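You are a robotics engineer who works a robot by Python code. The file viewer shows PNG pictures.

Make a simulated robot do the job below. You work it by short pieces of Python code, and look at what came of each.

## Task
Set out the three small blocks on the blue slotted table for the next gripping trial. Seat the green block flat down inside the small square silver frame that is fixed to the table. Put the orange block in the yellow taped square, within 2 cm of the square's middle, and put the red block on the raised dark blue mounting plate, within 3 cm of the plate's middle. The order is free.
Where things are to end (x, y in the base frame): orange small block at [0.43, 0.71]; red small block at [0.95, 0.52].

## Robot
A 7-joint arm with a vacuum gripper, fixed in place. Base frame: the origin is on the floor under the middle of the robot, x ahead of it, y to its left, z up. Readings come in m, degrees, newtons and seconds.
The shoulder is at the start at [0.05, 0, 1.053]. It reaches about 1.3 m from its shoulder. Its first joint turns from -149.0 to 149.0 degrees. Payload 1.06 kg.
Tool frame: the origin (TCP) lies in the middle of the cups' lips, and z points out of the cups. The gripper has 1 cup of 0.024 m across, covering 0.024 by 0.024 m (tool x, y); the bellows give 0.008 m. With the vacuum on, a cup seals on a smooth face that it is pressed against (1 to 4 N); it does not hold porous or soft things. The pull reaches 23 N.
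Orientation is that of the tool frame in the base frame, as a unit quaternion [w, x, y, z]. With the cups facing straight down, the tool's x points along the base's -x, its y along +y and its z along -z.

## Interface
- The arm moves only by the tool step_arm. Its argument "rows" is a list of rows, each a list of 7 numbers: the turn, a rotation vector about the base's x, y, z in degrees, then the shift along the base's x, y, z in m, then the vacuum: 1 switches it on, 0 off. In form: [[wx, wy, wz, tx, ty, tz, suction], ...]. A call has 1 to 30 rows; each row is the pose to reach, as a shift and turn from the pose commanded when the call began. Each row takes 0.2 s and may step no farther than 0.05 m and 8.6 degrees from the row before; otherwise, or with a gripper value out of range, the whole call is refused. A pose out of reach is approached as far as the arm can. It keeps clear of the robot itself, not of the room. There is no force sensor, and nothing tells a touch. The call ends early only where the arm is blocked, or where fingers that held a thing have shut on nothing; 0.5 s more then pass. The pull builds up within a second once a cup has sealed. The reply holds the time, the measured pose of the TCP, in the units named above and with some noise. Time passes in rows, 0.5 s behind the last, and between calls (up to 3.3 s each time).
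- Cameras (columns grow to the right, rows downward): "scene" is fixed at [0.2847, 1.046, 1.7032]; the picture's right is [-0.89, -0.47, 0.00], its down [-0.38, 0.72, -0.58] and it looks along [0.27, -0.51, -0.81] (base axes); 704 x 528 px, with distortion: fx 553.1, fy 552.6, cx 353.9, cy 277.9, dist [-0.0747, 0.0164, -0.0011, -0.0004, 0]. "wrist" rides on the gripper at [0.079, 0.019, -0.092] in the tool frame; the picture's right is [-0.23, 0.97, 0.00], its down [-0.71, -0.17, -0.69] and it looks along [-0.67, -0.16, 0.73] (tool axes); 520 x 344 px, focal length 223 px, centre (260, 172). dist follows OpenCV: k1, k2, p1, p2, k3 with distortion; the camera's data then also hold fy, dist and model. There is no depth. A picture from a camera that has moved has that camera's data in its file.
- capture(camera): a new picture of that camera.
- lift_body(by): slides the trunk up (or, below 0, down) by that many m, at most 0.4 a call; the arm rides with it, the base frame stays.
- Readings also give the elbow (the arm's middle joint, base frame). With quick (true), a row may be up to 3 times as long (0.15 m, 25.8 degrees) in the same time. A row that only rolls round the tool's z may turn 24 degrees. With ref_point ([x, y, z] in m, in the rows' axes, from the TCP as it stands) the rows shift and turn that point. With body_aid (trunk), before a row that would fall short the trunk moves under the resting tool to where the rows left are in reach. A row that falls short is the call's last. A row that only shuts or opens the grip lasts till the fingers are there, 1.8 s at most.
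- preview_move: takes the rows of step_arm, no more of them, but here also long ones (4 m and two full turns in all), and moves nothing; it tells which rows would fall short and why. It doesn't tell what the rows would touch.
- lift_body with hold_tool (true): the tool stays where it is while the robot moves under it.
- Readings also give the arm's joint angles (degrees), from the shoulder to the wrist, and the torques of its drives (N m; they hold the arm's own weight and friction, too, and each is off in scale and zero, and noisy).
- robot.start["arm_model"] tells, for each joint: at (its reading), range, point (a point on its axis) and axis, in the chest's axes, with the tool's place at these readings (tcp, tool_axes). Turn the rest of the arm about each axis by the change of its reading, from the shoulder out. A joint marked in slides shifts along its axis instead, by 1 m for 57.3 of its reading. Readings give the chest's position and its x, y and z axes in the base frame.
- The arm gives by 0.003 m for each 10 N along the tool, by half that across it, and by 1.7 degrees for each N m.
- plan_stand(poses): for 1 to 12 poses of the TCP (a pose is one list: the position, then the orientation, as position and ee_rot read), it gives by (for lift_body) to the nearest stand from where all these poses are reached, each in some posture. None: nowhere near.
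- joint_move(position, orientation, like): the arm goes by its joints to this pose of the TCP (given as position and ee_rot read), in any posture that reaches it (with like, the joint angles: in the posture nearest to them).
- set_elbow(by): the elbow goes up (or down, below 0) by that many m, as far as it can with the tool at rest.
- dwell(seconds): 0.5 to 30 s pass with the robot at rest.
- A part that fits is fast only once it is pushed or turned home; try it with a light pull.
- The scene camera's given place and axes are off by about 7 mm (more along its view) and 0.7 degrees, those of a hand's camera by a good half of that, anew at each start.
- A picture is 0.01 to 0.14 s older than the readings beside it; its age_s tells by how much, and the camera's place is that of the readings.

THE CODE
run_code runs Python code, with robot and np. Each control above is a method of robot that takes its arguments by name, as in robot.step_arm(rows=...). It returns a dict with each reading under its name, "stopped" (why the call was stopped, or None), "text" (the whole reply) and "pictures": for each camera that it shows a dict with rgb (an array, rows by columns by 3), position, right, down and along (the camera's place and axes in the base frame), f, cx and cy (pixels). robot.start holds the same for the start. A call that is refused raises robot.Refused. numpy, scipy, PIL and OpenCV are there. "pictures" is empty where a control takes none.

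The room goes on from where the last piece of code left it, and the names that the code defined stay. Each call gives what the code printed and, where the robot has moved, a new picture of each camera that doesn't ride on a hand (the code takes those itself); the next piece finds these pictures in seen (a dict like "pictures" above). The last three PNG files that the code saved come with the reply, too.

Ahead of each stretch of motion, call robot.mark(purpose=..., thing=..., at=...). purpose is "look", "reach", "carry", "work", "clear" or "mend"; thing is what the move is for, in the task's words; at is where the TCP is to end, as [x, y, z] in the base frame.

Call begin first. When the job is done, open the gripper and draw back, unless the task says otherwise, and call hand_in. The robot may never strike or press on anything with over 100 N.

Request:
begin()

```text
The code runs in /workdir/runs/start0.
t: 0.0
position: [0.3337, 0.708, 1.1139]
ee_rot: [0.001, 0.0, 1.0, 0.0]
joint angles: [-68.1, 108.4, 10.5, 8.1, 0.0, -108.4, 68.1]
joint torques: [0.23, 22.15, 9.99, 6.18, 0.18, -0.07, 0.18]
elbow: [0.3015, 0.6215, 1.2762]
trunk travel left (down, up): [-0.548, 0.162]
chest position: [0.0003, 0.0002, 1.0538]
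chest axes: [[1.0, 0.0004, 0.0], [-0.0004, 1.0, -0.0002], [0.0, 0.0002, 1.0]]
at 0 s; pictures: scene
```

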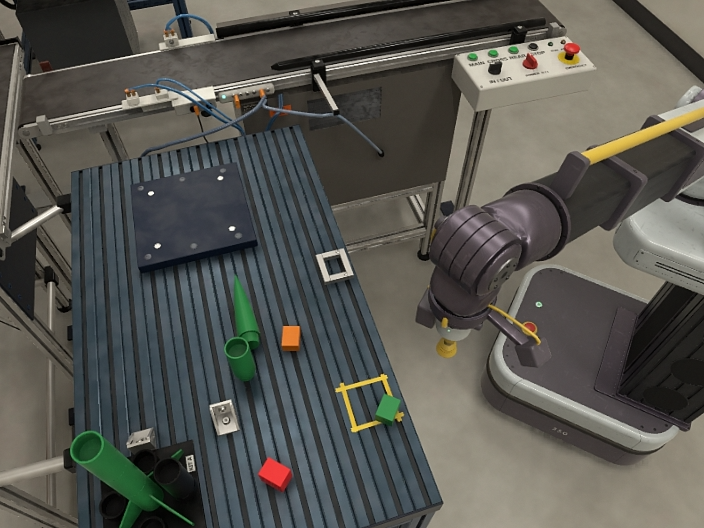

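```python
from PIL import Image
import cv2
s=robot.start
print({k:(v if k not in('pictures',) else None) for k,v in s.items()})
for k,p in s['pictures'].items():
    print(k,{a:b for a,b in p.items() if a!='rgb'})
w=robot.capture(camera='wrist')
print(w['text'])
pw=w['pictures']['wrist']; print({a:b for a,b in pw.items() if a!='rgb'})
Image.fromarray(pw['rgb']).resize((1040,688),Image.LANCZOS).save('w0.png')
ps=s['pictures']['scene']
Image.fromarray(ps['rgb']).resize((1408,1056),Image.LANCZOS).save('s0.png')
```

```text
{'stopped': None, 'text': 't: 0.0\nposition: [0.3337, 0.708, 1.1139]\nee_rot: [0.001, 0.0, 1.0, 0.0]\njoint angles: [-68.1, 108.4, 10.5, 8.1, 0.0, -108.4, 68.1]\njoint torques: [0.23, 22.15, 9.99, 6.18, 0.18, -0.07, 0.18]\nelbow: [0.3015, 0.6215, 1.2762]\ntrunk travel left (down, up): [-0.548, 0.162]\nchest position: [0.0003, 0.0002, 1.0538]\nchest axes: [[1.0, 0.0004, 0.0], [-0.0004, 1.0, -0.0002], [0.0, 0.0002, 1.0]]', 't': 0.0, 'position': [0.3337, 0.708, 1.1139], 'ee_rot': [0.001, 0.0, 1.0, 0.0], 'joint angles': [-68.1, 108.4, 10.5, 8.1, 0.0, -108.4, 68.1], 'joint torques': [0.23, 22.15, 9.99, 6.18, 0.18, -0.07, 0.18], 'elbow': [0.3015, 0.6215, 1.2762], 'trunk travel left (down, up)': [-0.548, 0.162], 'chest position': [0.0003, 0.0002, 1.0538], 'chest axes': [[1.0, 0.0004, 0.0], [-0.0004, 1.0, -0.0002], [0.0, 0.0002, 1.0]], 'pictures': None, 'arm_model': {'at': [-68.09, 108.41, 10.49, 8.06, 0.0, -108.41, 68.07], 'range': [[-147.0, 147.0], [38.0, 138.0], [0.0, 18.0], [0.0, 18.0], [-164.0, 164.0], [-115.0, 115.0], [-172.0, 172.0]], 'point': [[0.05, -0.0002, -0.1299], [0.05, -0.0002, 0.0001], [0.2423, 0.4778, 0.1717], [0.2992, 0.6193, 0.2224], [0.2992, 0.6193, 0.2224], [0.3346, 0.7073, 0.254], [0.3346, 0.7073, 0.189]], 'axis': [[0.0, 0.0002, -1.0], [0.9278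, -0.3732, -0.0001], [0.3541, 0.8802, 0.316], [0.3541, 0.8802, 0.316], [0.3541, 0.8802, 0.316], [0.9278, -0.3732, 0.0], [0.0, 0.0002, -1.0]], 'slides': [False, False, True, True, False, False, False], 'tcp': [0.3346, 0.7074, 0.061], 'tool_axes': [[-1.0, -0.0004, 0.0], [-0.0004, 1.0, 0.0002], [0.0, 0.0002, -1.0]]}}
scene {'position': array([0.2847, 1.046 , 1.7032]), 'right': array([-0.885 , -0.4656,  0.    ]), 'down': array([-0.3794,  0.7213, -0.5795]), 'along': array([ 0.2698, -0.5129, -0.815 ]), 'f': 553.1, 'cx': 353.9, 'cy': 277.9, 'fy': 552.6, 'dist': array([-0.0747,  0.0164, -0.0011, -0.0004,  0.    ]), 'model': 'radial', 'age_s': 0.061}
wrist {'position': array([0.2557, 0.727 , 1.2068]), 'right': array([0.2359, 0.9717, 0.    ]), 'down': array([ 0.7074, -0.1717,  0.6857]), 'along': array([ 0.6662, -0.1617, -0.728 ]), 'f': 223.2, 'cx': 260.0, 'cy': 172.0, 'age_s': 0.042}
taken
{'position': array([0.2557, 0.727 , 1.2068]), 'right': array([0.2359, 0.9717, 0.    ]), 'down': array([ 0.7074, -0.1717,  0.6857]), 'along': array([ 0.6662, -0.1617, -0.728 ]), 'f': 223.2, 'cx': 260.0, 'cy': 172.0, 'age_s': 0.042}
at 0 s; pictures: w0.png, s0.png
```

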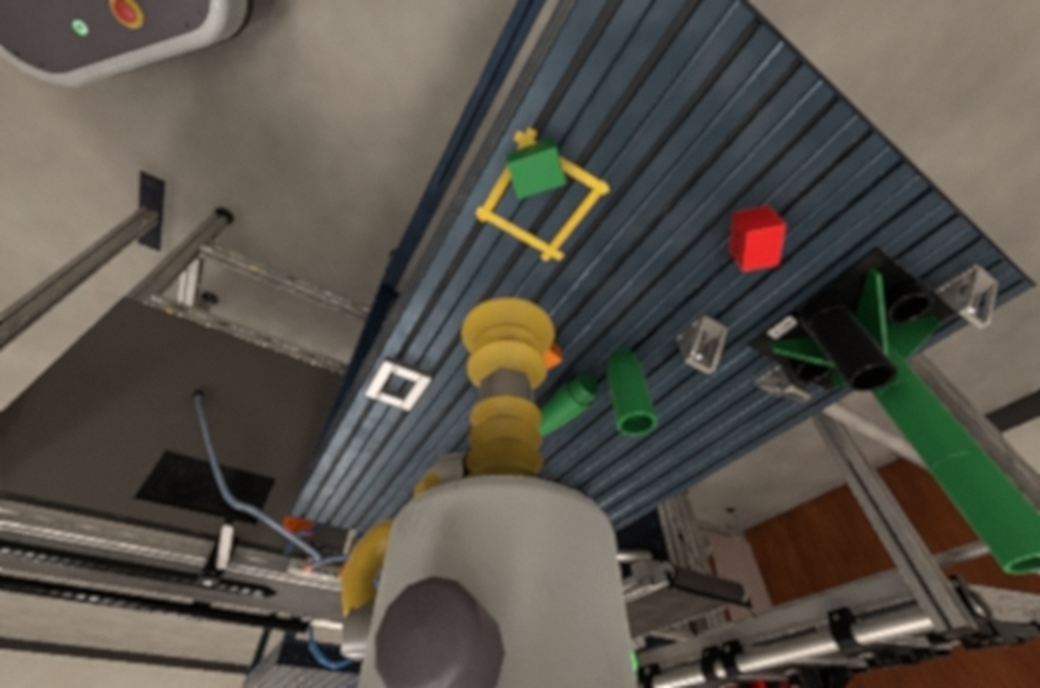

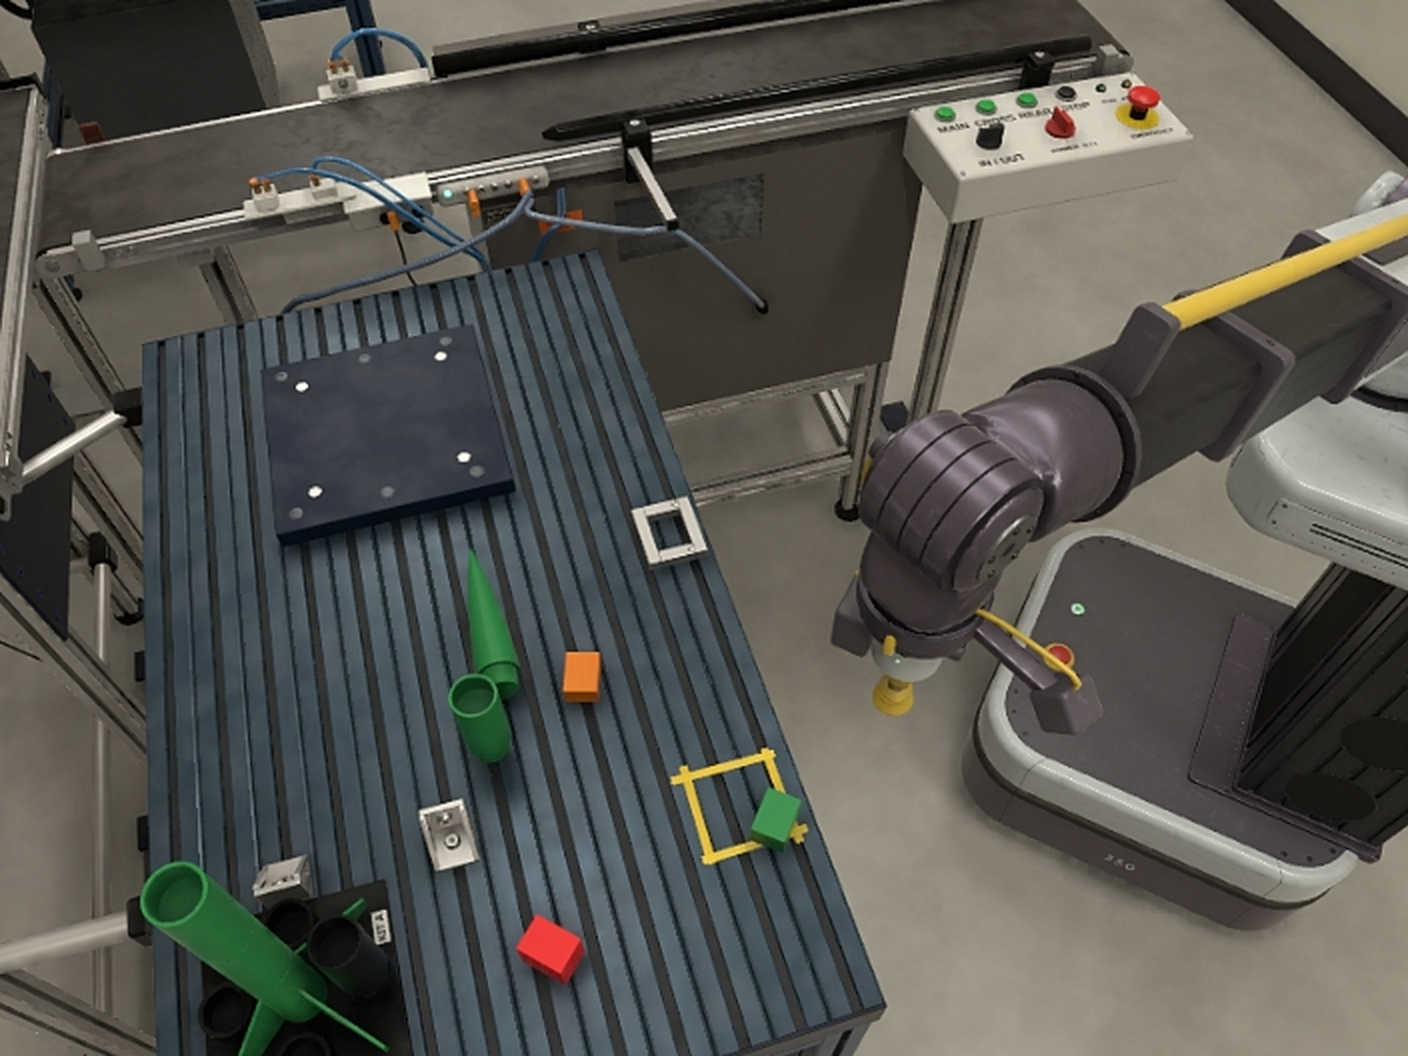

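```python
from scipy.spatial.transform import Rotation as Rot
from scipy.optimize import least_squares
from PIL import ImageDraw
def cap(cam,n=6):
    L=[robot.capture(camera=cam)['pictures'][cam] for i in range(n)]
    p=dict(L[0]); p['rgb']=np.mean([l['rgb'].astype(float) for l in L],0)
    for k in('position','right','down','along'): p[k]=np.mean([l[k] for l in L],0)
    return p
def Rc(p): return np.array([p['right'],p['down'],p['along']])
def Kd(p):
    K=np.array([[p['f'],0,p['cx']],[0,p.get('fy',p['f']),p['cy']],[0,0,1.]]); return K,np.array(p.get('dist',np.zeros(5)),float)
def proj(p,X):
    X=np.atleast_2d(np.array(X,float)); c=(X-p['position'])@Rc(p).T
    K,d=Kd(p); return cv2.projectPoints(c,np.zeros(3),np.zeros(3),K,d)[0].reshape(-1,2)
def ray(p,uv):
    K,d=Kd(p); n=cv2.undistortPoints(np.array(uv,float).reshape(-1,1,2),K,d).reshape(-1,2)
    r=np.c_[n,np.ones(len(n))]@Rc(p); return r/np.linalg.norm(r,axis=1)[:,None]
def onz(p,uv,z):
    r=ray(p,uv); return p['position']+r*((z-p['position'][2])/r[:,2])[:,None]
def tri(obs):
    A=0;b=0
    for p,uv in obs:
        r=ray(p,[uv])[0]; M=np.eye(3)-np.outer(r,r); A=A+M; b=b+M@p['position']
    X=np.linalg.solve(A,b); return X,[np.round(proj(p,X)[0]-uv,1) for p,uv in obs]
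def crop(p,c,h,sc,pts=None,lines=None,gam=1.0,grid=True):
    x0,y0=int(c[0]-h),int(c[1]-h)
    im=Image.fromarray((255*(np.clip(p['rgb'],0,255)/255)**gam).astype(np.uint8)).crop((x0,y0,x0+2*h,y0+2*h)).resize((2*h*sc,2*h*sc),Image.BICUBIC)
    d=ImageDraw.Draw(im)
    T=lambda q:((q[0]-x0+.5)*sc,(q[1]-y0+.5)*sc)
    if grid:
      for x in range(x0,x0+2*h):
        if x%10==0: X=T((x,0))[0]; d.line([(X,0),(X,8)],fill='white'); d.text((X+2,8),str(x),fill='white')
      for y in range(y0,y0+2*h):
        if y%10==0: Y=T((0,y))[1]; d.line([(0,Y),(8,Y)],fill='white'); d.text((10,Y-4),str(y),fill='white')
    if pts is not None:
        for q in pts: X,Y=T(q); d.ellipse([X-2,Y-2,X+2,Y+2],fill='magenta')
    if lines is not None:
        for a,b in lines: d.line([T(a),T(b)],fill='magenta')
    return im
def sheet(ims,name,cols=2):
    w=max(i.width for i in ims);h=max(i.height for i in ims)
    S=Image.new('RGB',(w*cols,h*((len(ims)+cols-1)//cols)))
    for k,i in enumerate(ims): S.paste(i,(w*(k%cols),h*(k//cols)))
    S.save(name)
S0=cap('scene',8); W0=cap('wrist',8)
sheet([crop(S0,c,25,12) for c in [(388,409),(335,266),(291,338),(275,474)]],'a.png')
sheet([crop(W0,c,25,12) for c in [(268,85),(199,192),(275,178),(379,119)]],'b.png')
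print(W0['position'])
```

```text
[0.2557 0.727  1.2068]
at 0 s; pictures: a.png, b.png
```

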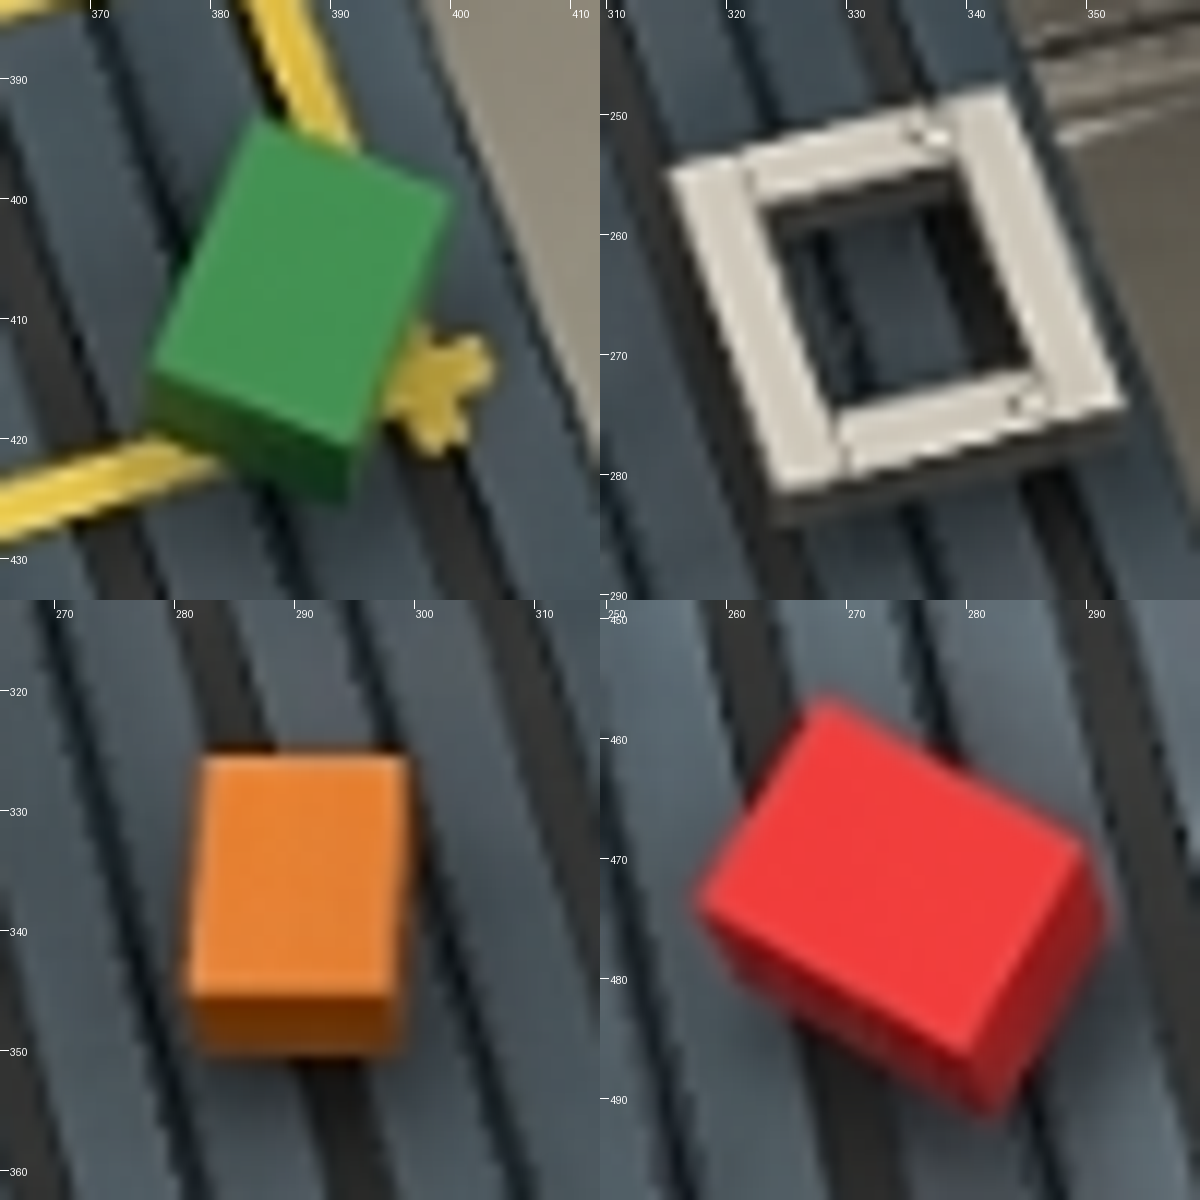

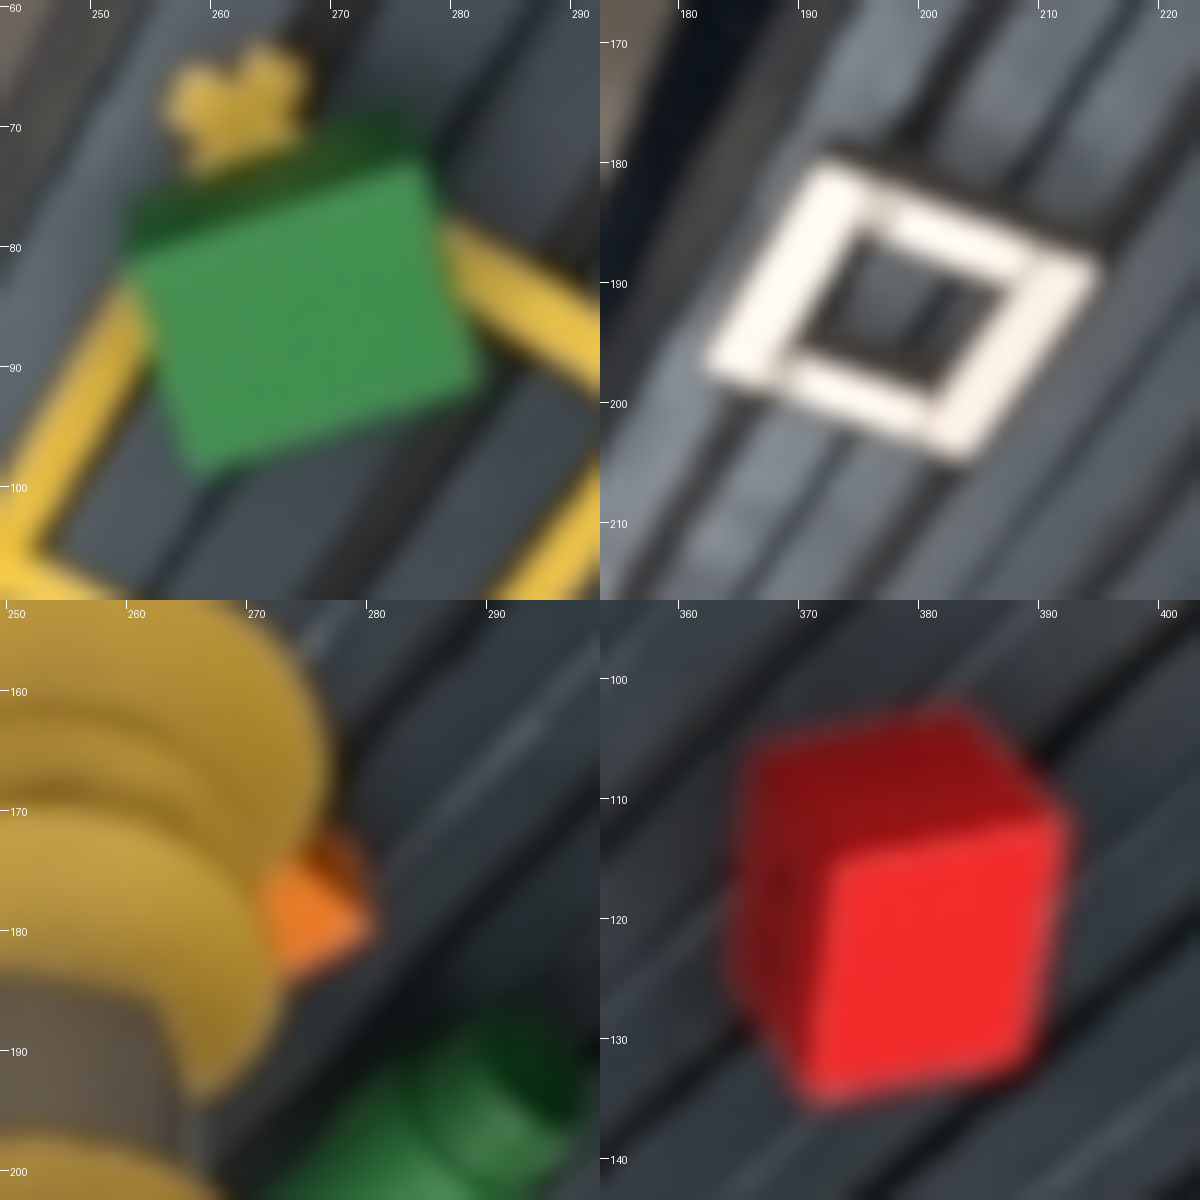

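```python
def px(c,h,sc,pts,off=(0,0)): return np.array([[int(c[0]-h)+(x-off[0])/sc-.5,int(c[1]-h)+(y-off[1])/sc-.5] for x,y in pts])
gS=px((388,409),25,12,[(452,195),(352,447),(150,367),(256,118)]); gW=px((268,85),25,12,[(128,265),(420,158),(486,382),(195,478)])
fS=px((335,266),25,12,[(1127,405),(778,493),(668,170),(1003,86)],(600,0)); fW=px((199,192),25,12,[(820,155),(1103,265),(968,465),(700,368)],(600,0))
fiS=px((335,266),25,12,[(1035,368),(835,415),(757,207),(955,163)],(600,0))
rS=px((275,474),25,12,[(1090,845),(968,1057),(695,903),(820,692)],(600,600)); rW=px((379,119),25,12,[(835,862),(1072,815),(1030,1070),(805,1110)],(600,600))
oS=px((291,338),25,12,[(408,755),(400,995),(188,995),(203,757)],(0,600))
np.set_printoptions(precision=4,suppress=True,linewidth=150)
for n,a,b in(('g',gS,gW),('f',fS,fW),('r',rS,rW)):
    P=[]
    for u,v in zip(a,b):
        X,e=tri([(S0,u),(W0,v)]);P.append(X);print(n,X,e)
    P=np.array(P);print(P.mean(0),np.linalg.norm(P-np.roll(P,1,0),axis=1))
sheet([crop(S0,(370,403),45,8),crop(W0,(272,98),45,8),crop(S0,(194,217),72,5,gam=.6),crop(S0,(250,350),90,4,gam=.8)],'a.png')
```

```text
g [0.389  0.6846 0.8396] [array([-0.7, -1.8]), array([ 0.8, -2. ])]
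g [0.385  0.725  0.8399] [array([-0.7, -1.3]), array([ 0.5, -1.6])]
g [0.4139 0.729  0.8458] [array([-0.7, -1.8]), array([ 0.8, -1.8])]
g [0.4181 0.6876 0.8439] [array([-0.7, -2.5]), array([ 1.2, -2.3])]
[0.4015 0.7065 0.8423] [0.0295 0.0407 0.0298 0.0417]
f [0.5764 0.4897 0.8386] [array([ 0.9, -2. ]), array([ 1.7, -0.9])]
f [0.6175 0.5318 0.8397] [array([ 0.7, -2. ]), array([ 1.4, -1. ])]
f [0.6623 0.4864 0.847 ] [array([ 1.3, -2.6]), array([ 2. , -1.2])]
f [0.6223 0.4441 0.845 ] [array([ 1.5, -2.4]), array([ 2.2, -1. ])]
[0.6196 0.488  0.8426] [0.065  0.0589 0.0642 0.0582]
r [0.4864 0.8726 0.859 ] [array([-0.8, -1.9]), array([ 1. , -1.7])]
r [0.4853 0.9031 0.8613] [array([-0.8, -1.7]), array([ 0.9, -1.6])]
r [0.5256 0.9027 0.8643] [array([-0.9, -2.4]), array([ 1.2, -2. ])]
r [0.527  0.8718 0.8617] [array([-0.9, -2.5]), array([ 1.3, -2. ])]
[0.5061 0.8876 0.8616] [0.0407 0.0306 0.0404 0.031 ]
at 0 s; pictures: a.png
```

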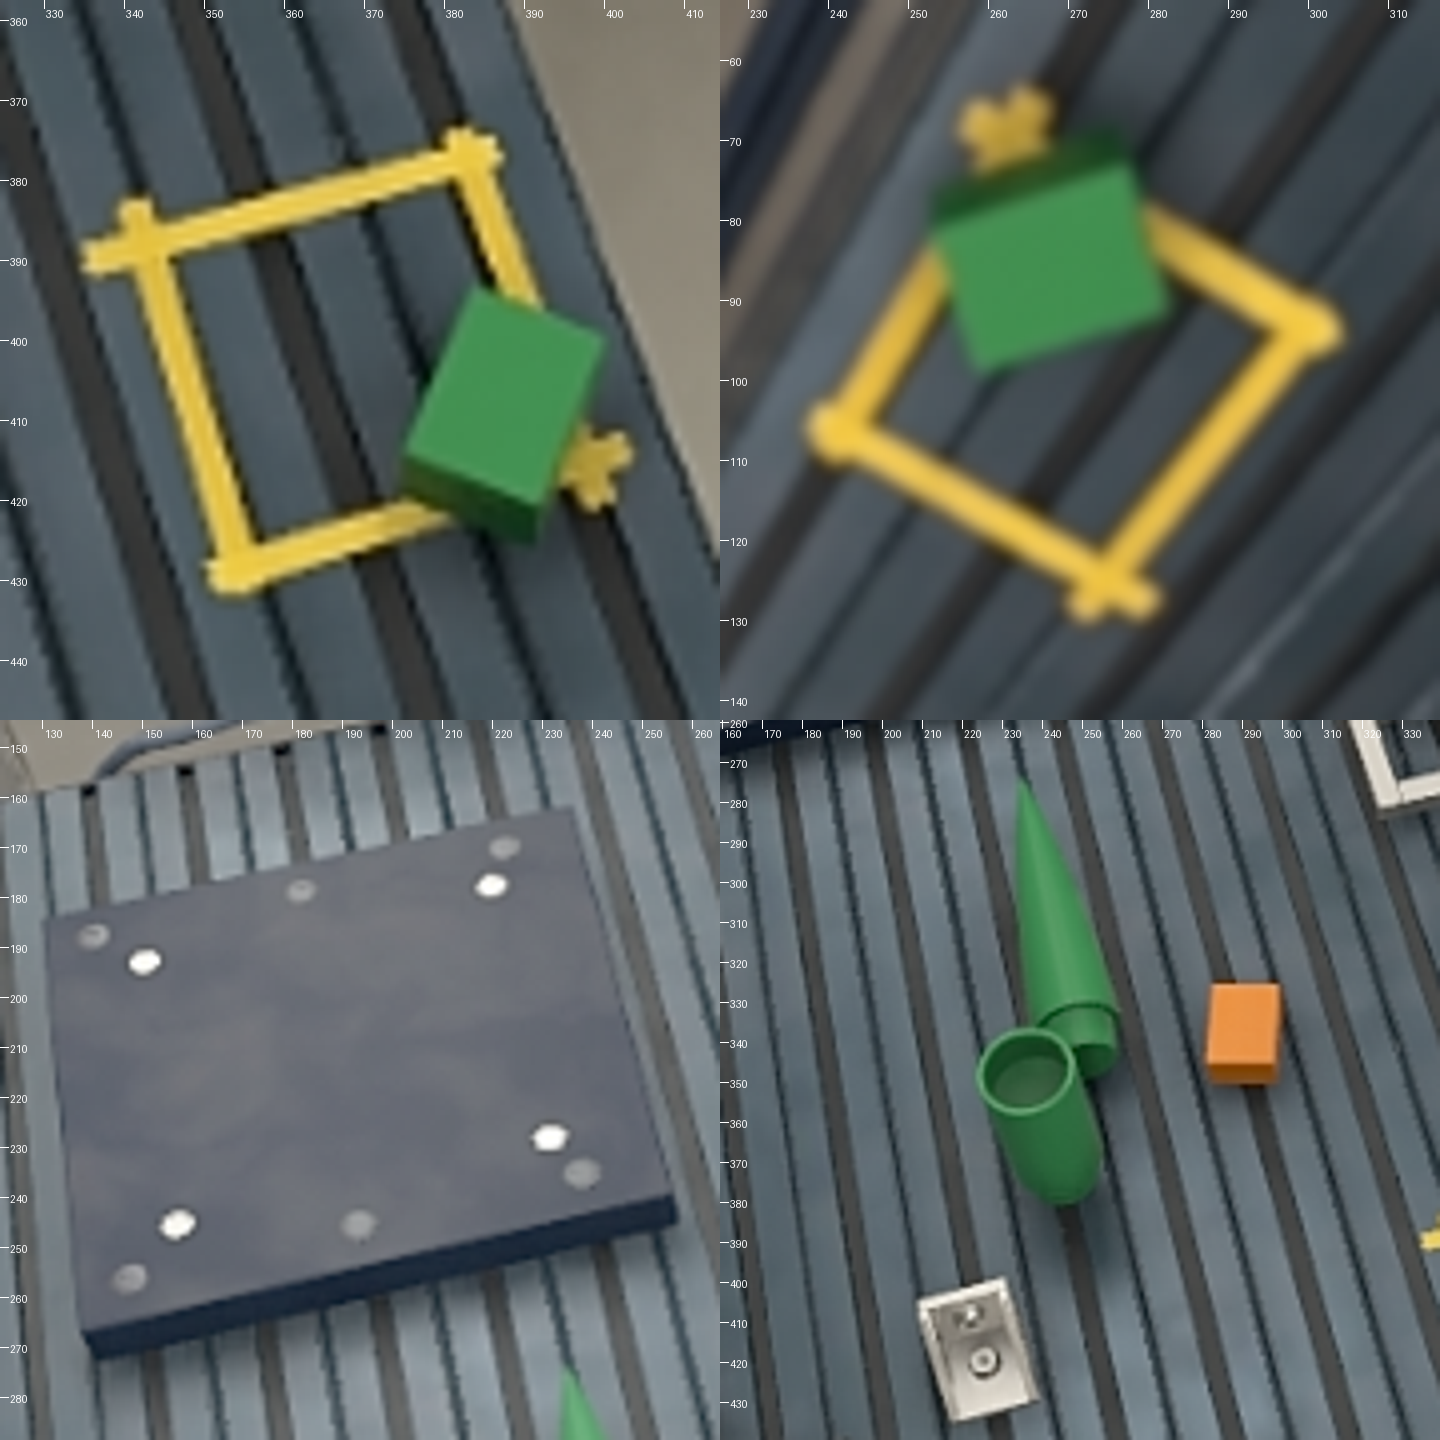

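```python
tcp0=np.array(s['position'])
th=np.linspace(0,2*np.pi,24,endpoint=False)
circ=lambda c,r:np.c_[c[0]+r*np.cos(th),c[1]+r*np.sin(th),np.full(24,c[2])]
sheet([crop(S0,(448,342),30,12,pts=proj(S0,circ(tcp0,.012))),crop(W0,(254,185),45,8,pts=proj(W0,circ(tcp0,.012)))],'a.png')
for z in(.83,.84):
    for q in(fS,fiS,gS,oS):
        P=onz(S0,q,z);d=P-np.roll(P,1,0);print(z,P.mean(0),np.linalg.norm(d,axis=1),np.degrees(np.arctan2(d[:,1],d[:,0])))
print(w.keys())
```

```text
0.83 [0.6239 0.4856 0.83  ] [0.0693 0.0587 0.0688 0.0584] [ 135.2563   45.0369  -45.0455 -134.4372]
0.83 [0.6235 0.4858 0.83  ] [0.0445 0.0337 0.0448 0.034 ] [ 135.6742   44.0199  -43.9741 -136.4709]
0.83 [0.4007 0.7041 0.83  ] [0.0295 0.04   0.0298 0.0402] [-175.5614   95.1049    4.7844  -85.2847]
0.83 [0.6158 0.6627 0.83  ] [0.0313 0.0414 0.0316 0.0411] [-151.495   119.2824   27.8952  -61.1885]
0.84 [0.62  0.492 0.84 ] [0.0685 0.0581 0.068  0.0577] [ 135.2563   45.0369  -45.0455 -134.4372]
0.84 [0.6196 0.4922 0.84  ] [0.0439 0.0333 0.0442 0.0336] [ 135.6742   44.0199  -43.9741 -136.4709]
0.84 [0.3994 0.708  0.84  ] [0.0292 0.0396 0.0295 0.0397] [-175.5614   95.1049    4.7844  -85.2847]
0.84 [0.612  0.6671 0.84  ] [0.0309 0.0409 0.0312 0.0406] [-151.495   119.2824   27.8952  -61.1885]
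dict_keys(['stopped', 'text', 'taken', 'pictures'])
at 0 s; pictures: a.png
```

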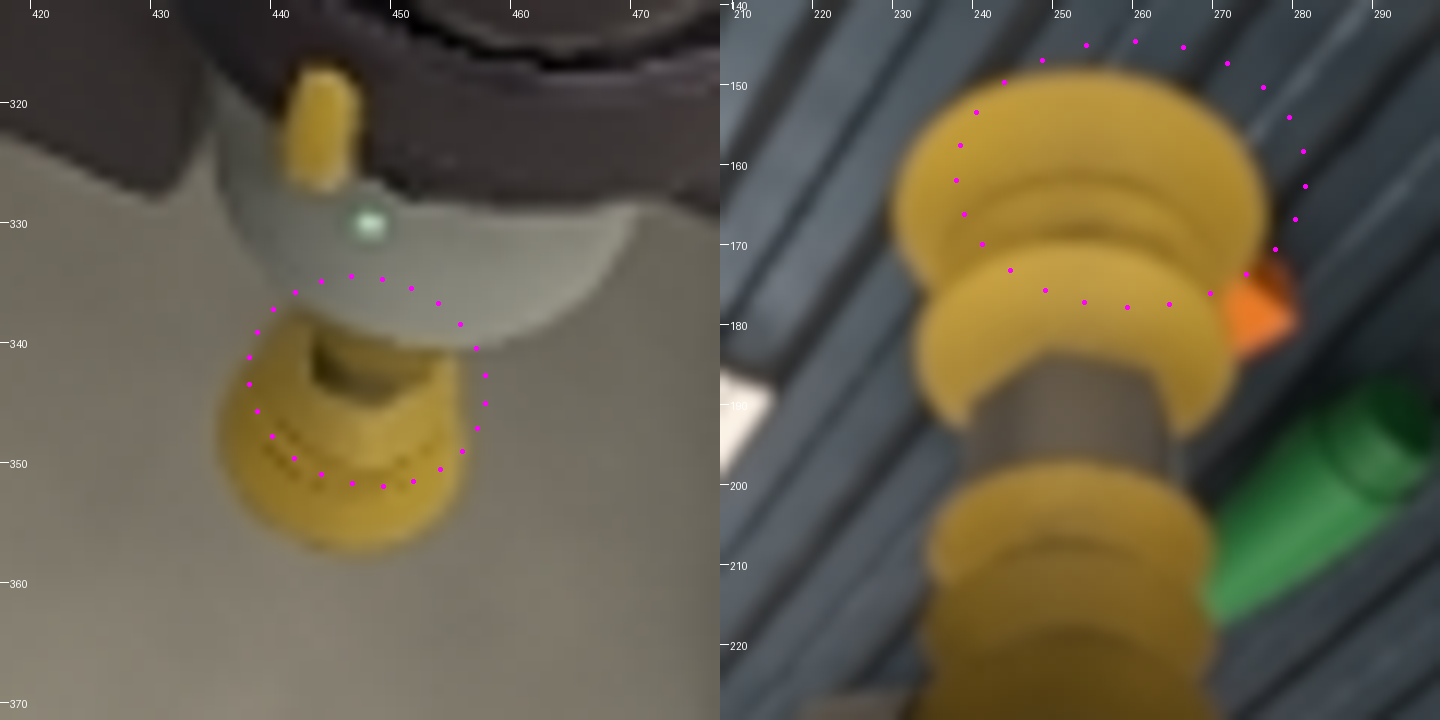

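```python
from scipy.ndimage import map_coordinates
def corr(p,d):
    q=dict(p);R=Rc(p);U,_,Vt=np.linalg.svd(R);R=U@Vt
    q['position']=p['position']+R.T@d[:3];R2=Rot.from_rotvec(d[3:6]).as_matrix()@R
    q['right'],q['down'],q['along']=R2;return q
def proj(p,X):
    X=np.atleast_2d(np.array(X,float)); c=(X-p['position'])@Rc(p).T
    x=c[:,0]/c[:,2];y=c[:,1]/c[:,2]
    if 'dist' in p:
        k1,k2,p1,p2,k3=p['dist'];r2=x*x+y*y;k=1+k1*r2+k2*r2*r2
        x,y=x*k+2*p1*x*y+p2*(r2+2*x*x),y*k+p1*(r2+2*y*y)+2*p2*x*y
    return np.c_[p['f']*x+p['cx'],p.get('fy',p['f'])*y+p['cy']]
def rect(x,y,yaw,a,b,z):
    c,s_=np.cos(yaw),np.sin(yaw);L=np.array([[-1,-1],[-1,1],[1,1],[1,-1]])*[a/2,b/2]
    return np.c_[x+c*L[:,0]-s_*L[:,1],y+s_*L[:,0]+c*L[:,1],np.full(4,z)]
def edge(p,A,B,rng=(.15,.85),w=2.5,ridge=False,feat=None):
    "subpixel line fit near segment AB; returns two points on it"
    A=np.array(A,float);B=np.array(B,float);L=np.linalg.norm(B-A);t=(B-A)/L;n=np.array([-t[1],t[0]])
    ss=np.linspace(rng[0]*L,rng[1]*L,max(6,int(L*(rng[1]-rng[0])*2)));off=np.zeros(len(ss));oo=np.linspace(-w,w,41)
    for it in range(3):
        P=A+ss[:,None,None]*t+(off[:,None]+oo[None])[:,:,None]*n
        V=np.stack([map_coordinates(p['rgb'][:,:,c],[P[...,1],P[...,0]],order=1,mode='nearest') for c in range(3)],-1)
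        if feat is not None: V=(V@np.array(feat,float))[...,None]
        if ridge:
            G=V[...,0];G=G-G.min(1,keepdims=True)
        else: G=np.linalg.norm(np.gradient(V,axis=1),axis=2)
        G=np.clip(G-.35*G.max(1,keepdims=True),0,None)+1e-9
        o=off+(G*oo).sum(1)/G.sum(1)
        k=np.polyfit(ss,o,1);r=o-np.polyval(k,ss);m=abs(r)<max(.25,2.5*np.median(abs(r)));k=np.polyfit(ss[m],o[m],1);off=np.polyval(k,ss)
    return np.array([A+ss[0]*t+off[0]*n,A+ss[-1]*t+off[-1]*n])
def quad(p,Q,**k):
    rs=k.pop('rs',{})
    return {i:edge(p,Q[i],Q[(i+1)%4],rng=rs.get(i,(.15,.85)),**k) for i in range(4) if rs.get(i,1) is not None}
tS=px((370,403),45,8,[(590,470),(238,572),(145,245),(468,158)]); tW=px((272,98),45,8,[(1010,132),(1305,325),(1103,580),(840,430)],(720,0))
pS=px((194,217),72,5,[(672,1192),(82,1330),(45,918),(572,806)],(0,720))
views={'S0':(S0,'s'),'W0':(W0,'w')}
obs=[]
def addq(v,name,Q,sig=.25,**k):
    for i,e in quad(views[v][0],Q,**k).items(): obs.append((v,name,i,e,sig))
addq('S0','g',gS,w=2);addq('W0','g',gW);addq('S0','fo',fS,w=2);addq('W0','fo',fW);addq('S0','fi',fiS,w=2);addq('S0','r',rS,w=2);addq('W0','r',rW);addq('S0','o',oS,w=2);addq('S0','p',pS,w=2)
addq('S0','t',tS,w=4,ridge=True,feat=[1,1,-1],rs={0:(.6,.87),3:(.15,.35)});addq('W0','t',tW,w=5,ridge=True,feat=[1,1,-1],rs={0:(.58,.83),3:(.17,.45)})
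def adde(v,name,i,A,B,sig=.4,**k): obs.append((v,name,i,edge(views[v][0],A,B,**k),sig))
adde('S0','gb',1,*px((388,409),25,12,[(343,507),(143,425)]),w=2,feat=[0,1,-1],rng=(.1,.5))
adde('W0','gb',0,*px((268,85),25,12,[(125,203),(408,100)]),w=2.5,feat=[-1,2,-1],rng=(.7,.9),sig=.6)
adde('S0','ob',1,*px((291,338),25,12,[(402,1055),(198,1055)],(0,600)),w=2)
adde('S0','rb',1,*px((275,474),25,12,[(992,1122),(728,972)],(600,600)),w=2)
adde('W0','rb',0,*px((379,119),25,12,[(750,745),(965,700)],(600,600)))
adde('W0','rb',3,*px((379,119),25,12,[(727,975),(750,745)],(600,600)))
adde('S0','pb',0,*px((194,217),72,5,[(678,1222),(95,1360)],(0,720)),w=2)
adde('S0','fob',0,*px((335,266),25,12,[(1127,440),(782,528)],(600,0)),w=1.3,sig=.6)
def outline(p,c,angs,r0,r1,feat=[1,.5,-1.5]):
    out=[]
    for a in np.radians(angs):
        rr=np.linspace(r0,r1,80);P=np.array(c)+rr[:,None]*[np.cos(a),np.sin(a)]
        V=map_coordinates(p['rgb']@np.array(feat),[P[:,1],P[:,0]],order=1);G=np.clip(-np.gradient(V),0,None);G=np.clip(G-.4*G.max(),0,None)
        out.append((P*G[:,None]).sum(0)/G.sum())
    return np.array(out)
cupW=outline(W0,(253.5,166),np.linspace(165,365,15),13,27)
cupS=outline(S0,(446,348),np.linspace(10,200,12),7,14)
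def tcp_from_wrist(p): pass
def showobs(v,c,h,sc,extra=None): return crop(views[v][0],c,h,sc,lines=[o[3] for o in obs if o[0]==v],pts=extra)
sheet([showobs('S0',(370,340),100,4,cupS),showobs('W0',(250,130),80,5,cupW),showobs('S0',(275,474),40,8),showobs('W0',(379,119),40,8)],'a.png')
print(tri([(S0,(88,447)),(W0,(515,277))]),tri([(S0,(236,347)),(W0,(318,211))]))
```

```text
(array([0.6575, 1.0068, 1.0758]), [array([-0.5, -3.8]), array([ 2.5, -2.2])]) (array([0.6491, 0.7585, 0.9226]), [array([ 0.1, -2.6]), array([ 1.4, -1.5])])
at 0 s; pictures: a.png
```

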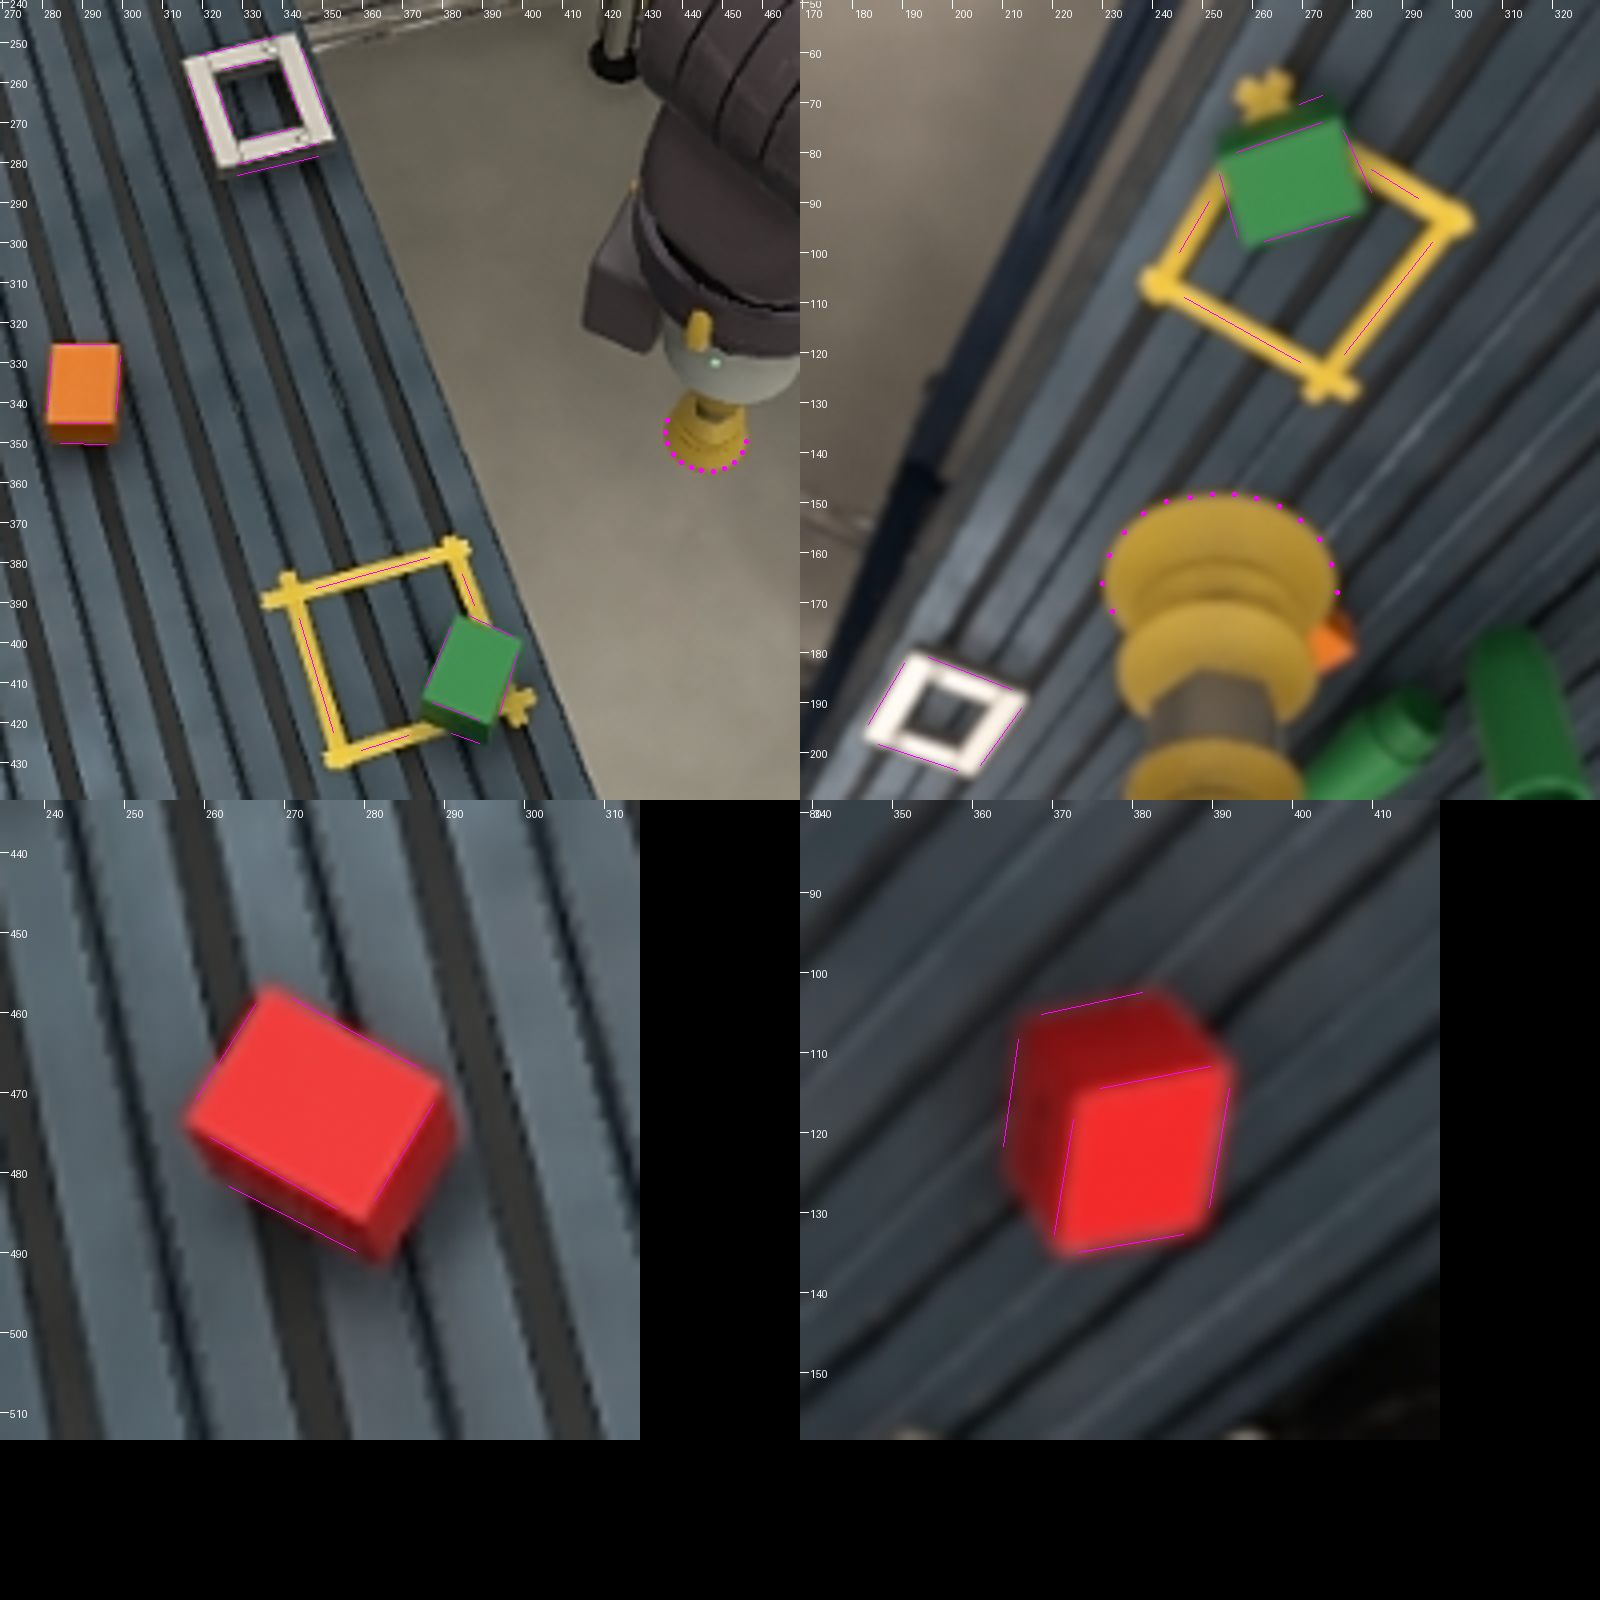

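```python
GF=[-.73,1,-.27]
obs=[o for o in obs if o[1]!='g']
addq('S0','g',gS,feat=GF,w=3);addq('W0','g',gW,feat=GF,w=3)
def Rq(q): return Rot.from_quat([q[1],q[2],q[3],q[0]]).as_matrix()
Rct=Rc(corr(W0,np.zeros(6)))@Rq(s['ee_rot'])   # cam axes in tool frame
oct_=np.array([.0787,.019,-.0923])
def toolpose(p):
    R=Rc(p).T@Rct; return p['position']-R@oct_,R
D=np.radians
PR={ # name:(init, sigma)
 'cs':(np.zeros(6),[.004,.004,.007,D(.45),D(.45),D(.45)]),'cw':(np.zeros(6),[.0025,.0025,.004,D(.3),D(.3),D(.3)]),
 'zt':([.82],[1]),'g':([.40,.706,D(5),.03,.04,.02],[1]*6),'r':([.506,.887,0,.04,.03,.03],[1]*6),'o':([.612,.667,D(29),.03,.04,.02],[1]*6),
 'f':([.62,.49,D(-45),.068,.058,.044,.034,.01],[1]*8),'p':([.95,.52,D(-45),.25,.25,.02],[1]*6),
 't':(onz(S0,tS,.82)[:,:2].ravel(),[1]*8),'cup':([.012,0],[.0003,.0005]),'dil':(np.zeros(4),[.3]*4)}
cups=[('W0','W0',cupW),('S0','W0',cupS)]
def geom(V):
    zt=V['zt'][0];G={}
    for n in V:
        if n in('g','r','o','p') or n.startswith('B'):
            v=V[n];G[n]=rect(*v[:5],zt+v[5]);G[n+'b']=rect(*v[:5],zt)
    f=V['f'];G['fo']=rect(*f[:5],zt+f[7]);G['fob']=rect(*f[:5],zt);G['fi']=rect(*f[:3],*f[5:7],zt+f[7]);G['fib']=rect(*f[:3],*f[5:7],zt)
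    G['t']=np.c_[V['t'].reshape(4,2),np.full(4,zt+.0003)];return G
def cams(V):
    C={};T={}
    for n,(p,k) in views.items():
        if k=='s': C[n]=corr(p,V['cs'])
        else:
            q=corr(p,V['n'+n]);T[n]=toolpose(q);C[n]=corr(q,V['cw'])
    return C,T
def ldist(Q,i,e):
    A,B=Q[i],Q[(i+1)%4];t=(B-A)/np.linalg.norm(B-A);n=np.array([-t[1],t[0]])
    if n@(A-Q.mean(0))<0:n=-n
    return (e-A)@n
th2=np.linspace(0,2*np.pi,181)
def heldq(V,T,v,name):
    h=V[name.rstrip('_')];b=V[name[1]];t,R=T[v]
    L=rect(0,0,h[2],b[3],b[4],-b[5] if name.endswith('_') else 0)@Rot.from_rotvec([h[4],h[5],0]).as_matrix().T+[h[0],h[1],h[3]]
    return t+(L*[-1,1,-1])@R.T
def resid(V,det=False):
    G=geom(V);C,T=cams(V);r=[];cache={}
    for v,name,i,e,sig in obs:
        if (v,name) not in cache: cache[v,name]=proj(C[v],heldq(V,T,'W'+v[1:],name) if name[0]=='H' else G[name])
        d=ldist(cache[v,name],i,e);k=int(views[v][1]=='w')
        d=d-{'fo':V['dil'][k],'fi':-V['dil'][k],'t':0,'p':0}.get(name,0 if name[-1] in 'b_' else V['dil'][2+k])
        r.append(d/sig)
        if det and abs(d/sig).max()>2: print(v,name,i,d.round(2))
    for v,wv,P in cups:
        t,R=T[wv];X=t+np.c_[V['cup'][0]*np.cos(th2),V['cup'][0]*np.sin(th2),np.full(181,V['cup'][1])]@R.T
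        Q=proj(C[v],X);M=(Q[1:]+Q[:-1])/2;tt=Q[1:]-Q[:-1];tt/=np.linalg.norm(tt,axis=1)[:,None]
        j=np.linalg.norm(P[:,None]-M,axis=2).argmin(1);dd=P-M[j];d=dd[:,0]*tt[j,1]-dd[:,1]*tt[j,0];r.append(d/.5)
        if det: print('cup',v,d.std().round(2),d.mean().round(2))
    r.append((G['t'].mean(0)[:2]-[.43,.71])/.004);r.append((V['p'][:2]-[.95,.52])/.004)
    return np.concatenate(r)
V={}
def solve():
    global V,SD,C,T,G
    for n,(p,k) in views.items():
        if k=='w' and 'n'+n not in PR: PR['n'+n]=(np.zeros(6),[.0003]*3+[D(.07)]*3)
    names=list(PR);ix=np.cumsum([0]+[len(PR[n][0]) for n in names])
    x0=np.concatenate([PR[n][0] for n in names]).astype(float);sg=np.concatenate([PR[n][1] for n in names])
    xi=np.concatenate([V.get(n,PR[n][0]) for n in names]).astype(float)
    un=lambda x:{n:x[ix[i]:ix[i+1]] for i,n in enumerate(names)}
    def f(x):
        r=resid(un(x));r=np.sign(r)*np.sqrt(2*4*(np.sqrt(1+r*r/4)-1));return np.r_[r,(x-x0)/sg]
    R=least_squares(f,xi,x_scale=np.minimum(sg,.003),max_nfev=25)
    V=un(R.x);SD=un(np.sqrt(np.diag(np.linalg.inv(R.jac.T@R.jac))));resid(V,True);print('cost',R.cost,len(R.fun)-len(xi))
    C,T=cams(V);G=geom(V)
    for n in names: print(n,V[n],'+-',SD[n] if n[0]!='n' else '')
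solve()
```

```text
W0 g 0 [ 0.67 -0.32]
W0 g 3 [ 0.09 -0.67]
cup W0 0.22 0.05
cup S0 0.13 -0.01
cost 27.153423696453174 135
cs [ 0.0037 -0.0084  0.0036  0.0041  0.0026  0.0029] +- [0.0022 0.0022 0.0038 0.0029 0.003  0.0036]
cw [ 0.0032 -0.0012  0.0027 -0.0008 -0.0032  0.0034] +- [0.0004 0.0005 0.0016 0.0033 0.0032 0.0035]
zt [0.8339] +- [0.0025]
g [0.3978 0.7088 0.0681 0.0303 0.039  0.0237] +- [0.0009 0.001  0.0095 0.0006 0.0006 0.001 ]
r [ 0.5019  0.8853 -0.0022  0.0397  0.0298  0.0349] +- [0.0013 0.0015 0.0086 0.0007 0.0005 0.0008]
o [0.6082 0.6675 0.4864 0.0304 0.0401 0.0188] +- [0.0017 0.0015 0.0133 0.0008 0.0009 0.0014]
f [ 0.6198  0.4901 -0.7858  0.0687  0.0577  0.0438  0.0341  0.0104] +- [0.0019 0.002  0.0071 0.0013 0.001  0.0013 0.001  0.0012]
p [ 0.9482  0.5146 -0.7837  0.2337  0.2351  0.0205] +- [0.0035 0.0027 0.0047 0.0015 0.0014 0.001 ]
t [0.3805 0.7054 0.4317 0.7586 0.4832 0.7052 0.4318 0.6552] +- [0.0014 0.0015 0.0011 0.0012 0.0012 0.0012 0.0011 0.0012]
cup [ 0.0124 -0.    ] +- [0.0002 0.0005]
dil [-0.0327  0.2386  0.0006  0.4235] +- [0.2285 0.1764 0.1627 0.1521]
nW0 [ 0.0001 -0.      0.     -0.     -0.0003  0.0002] +-
at 0 s; pictures: none, as the robot has not moved
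```

```python
cmd=np.array(toolpose(W0)[0]);cyaw=0.;print(cmd)
def mkrows(way,yaw,suc,n=None,vmax=.04,rad=.03,ywin=(0,1)):
    P=[cmd]+[np.array(w_,float) for w_ in way];pts=[P[0]]
    for i in range(1,len(P)-1):
        a,b,c=P[i-1:i+2];la=np.linalg.norm(a-b);lc=np.linalg.norm(c-b)
        A=b+(a-b)/la*min(rad,la*.5);Cc=b+(c-b)/lc*min(rad,lc*.5)
        for u in np.linspace(0,1,12): pts.append((1-u)**2*A+2*u*(1-u)*b+u*u*Cc)
    pts.append(P[-1]);pts=np.array(pts);sl=np.r_[0,np.cumsum(np.linalg.norm(np.diff(pts,axis=0),axis=1))]
    if n is None: n=int(min(30,max(3,np.ceil(sl[-1]*1.57/vmax),np.ceil(abs(yaw-cyaw)*1.57/7.5/(ywin[1]-ywin[0])))))
    rows=[]
    for k in range(1,n+1):
        u=(1-np.cos(np.pi*k/n))/2;p=np.array([np.interp(u*sl[-1],sl,pts[:,j]) for j in range(3)])
        uy=(1-np.cos(np.pi*np.clip((k/n-ywin[0])/(ywin[1]-ywin[0]),0,1)))/2
        rows.append([0,0,float((yaw-cyaw)*uy),*map(float,p-cmd),suc])
    return rows
log=[]
def run(rows):
    global cmd,cyaw
    r=robot.step_arm(rows=rows);cmd=cmd+np.array(rows[-1][3:6]);cyaw+=rows[-1][2]
    log.append((cmd.copy(),cyaw,{k:v for k,v in r.items() if k!='pictures'}));print('cmd',cmd,cyaw,'stopped',r['stopped']);print(r['text']);return r
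def snap(k,n=6):
    views['W%d'%k]=(cap('wrist',n),'w');views['S%d'%k]=(cap('scene',n),'s')
    t,R=toolpose(views['W%d'%k][0]);print('tool from cam',t,np.degrees(Rot.from_matrix(R@np.diag([-1,1,-1])).as_rotvec()))
    Image.fromarray(views['W%d'%k][0]['rgb'].astype(np.uint8)).resize((1560,1032),Image.BICUBIC).save('w.png')
tg=[.398,.709,.895]
rows=mkrows([[.398,.709,.96],tg],0,0,rad=.06)
print(robot.preview_move(rows=rows)['text'])
def qy(y):
    q=(Rot.from_euler('z',y,degrees=True)*Rot.from_matrix(np.diag([-1.,1,-1]))).as_quat();return [q[3],q[0],q[1],q[2]]
print(robot.plan_stand(poses=[[.398,.709,.85]+qy(0),[.62,.49,.85]+qy(41),[.608,.667,.85]+qy(20),[.43,.71,.85]+qy(37),[.502,.885,.86]+qy(20),[.95,.52,.885]+qy(0),[.95,.52,1.0]+qy(0)])['text'])
```

```text
[0.3346 0.708  1.1147]
every row is in reach
by: 0.1
at 0 s; pictures: scene
```

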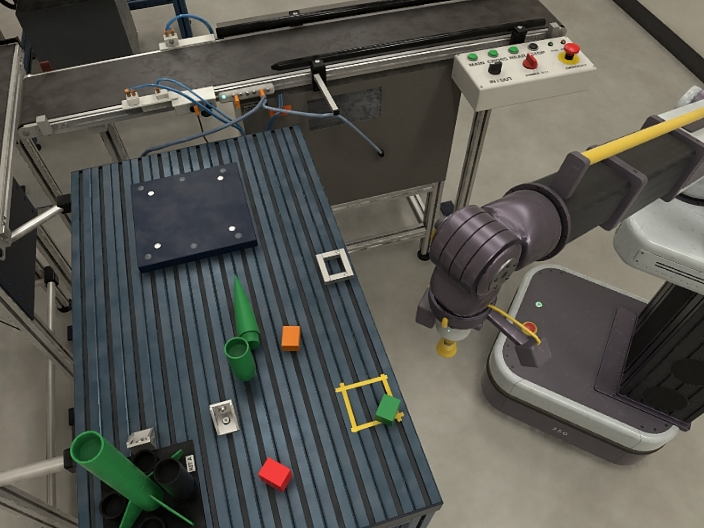

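```python
PP=[([.398,.709,.85],0),([.62,.49,.85],41),([.608,.667,.85],20),([.43,.71,.85],37),([.502,.885,.86],20),([.95,.52,1.0],0),([.95,.52,.885],0)]
for p_,y in PP: print(p_,robot.plan_stand(poses=[p_+qy(y)])['text'])
print(robot.preview_move(rows=[[0,0,y,*map(float,np.array(p_)-cmd),0] for p_,y in PP])['text'])
```

```text
[0.398, 0.709, 0.85] by: 0.0
[0.62, 0.49, 0.85] by: 0.0
[0.608, 0.667, 0.85] by: 0.0
[0.43, 0.71, 0.85] by: 0.0
[0.502, 0.885, 0.86] by: 0.0
[0.95, 0.52, 1.0] by: 0.1
[0.95, 0.52, 0.885] by: 0.0
every row is in reach
at 0 s; pictures: scene
```

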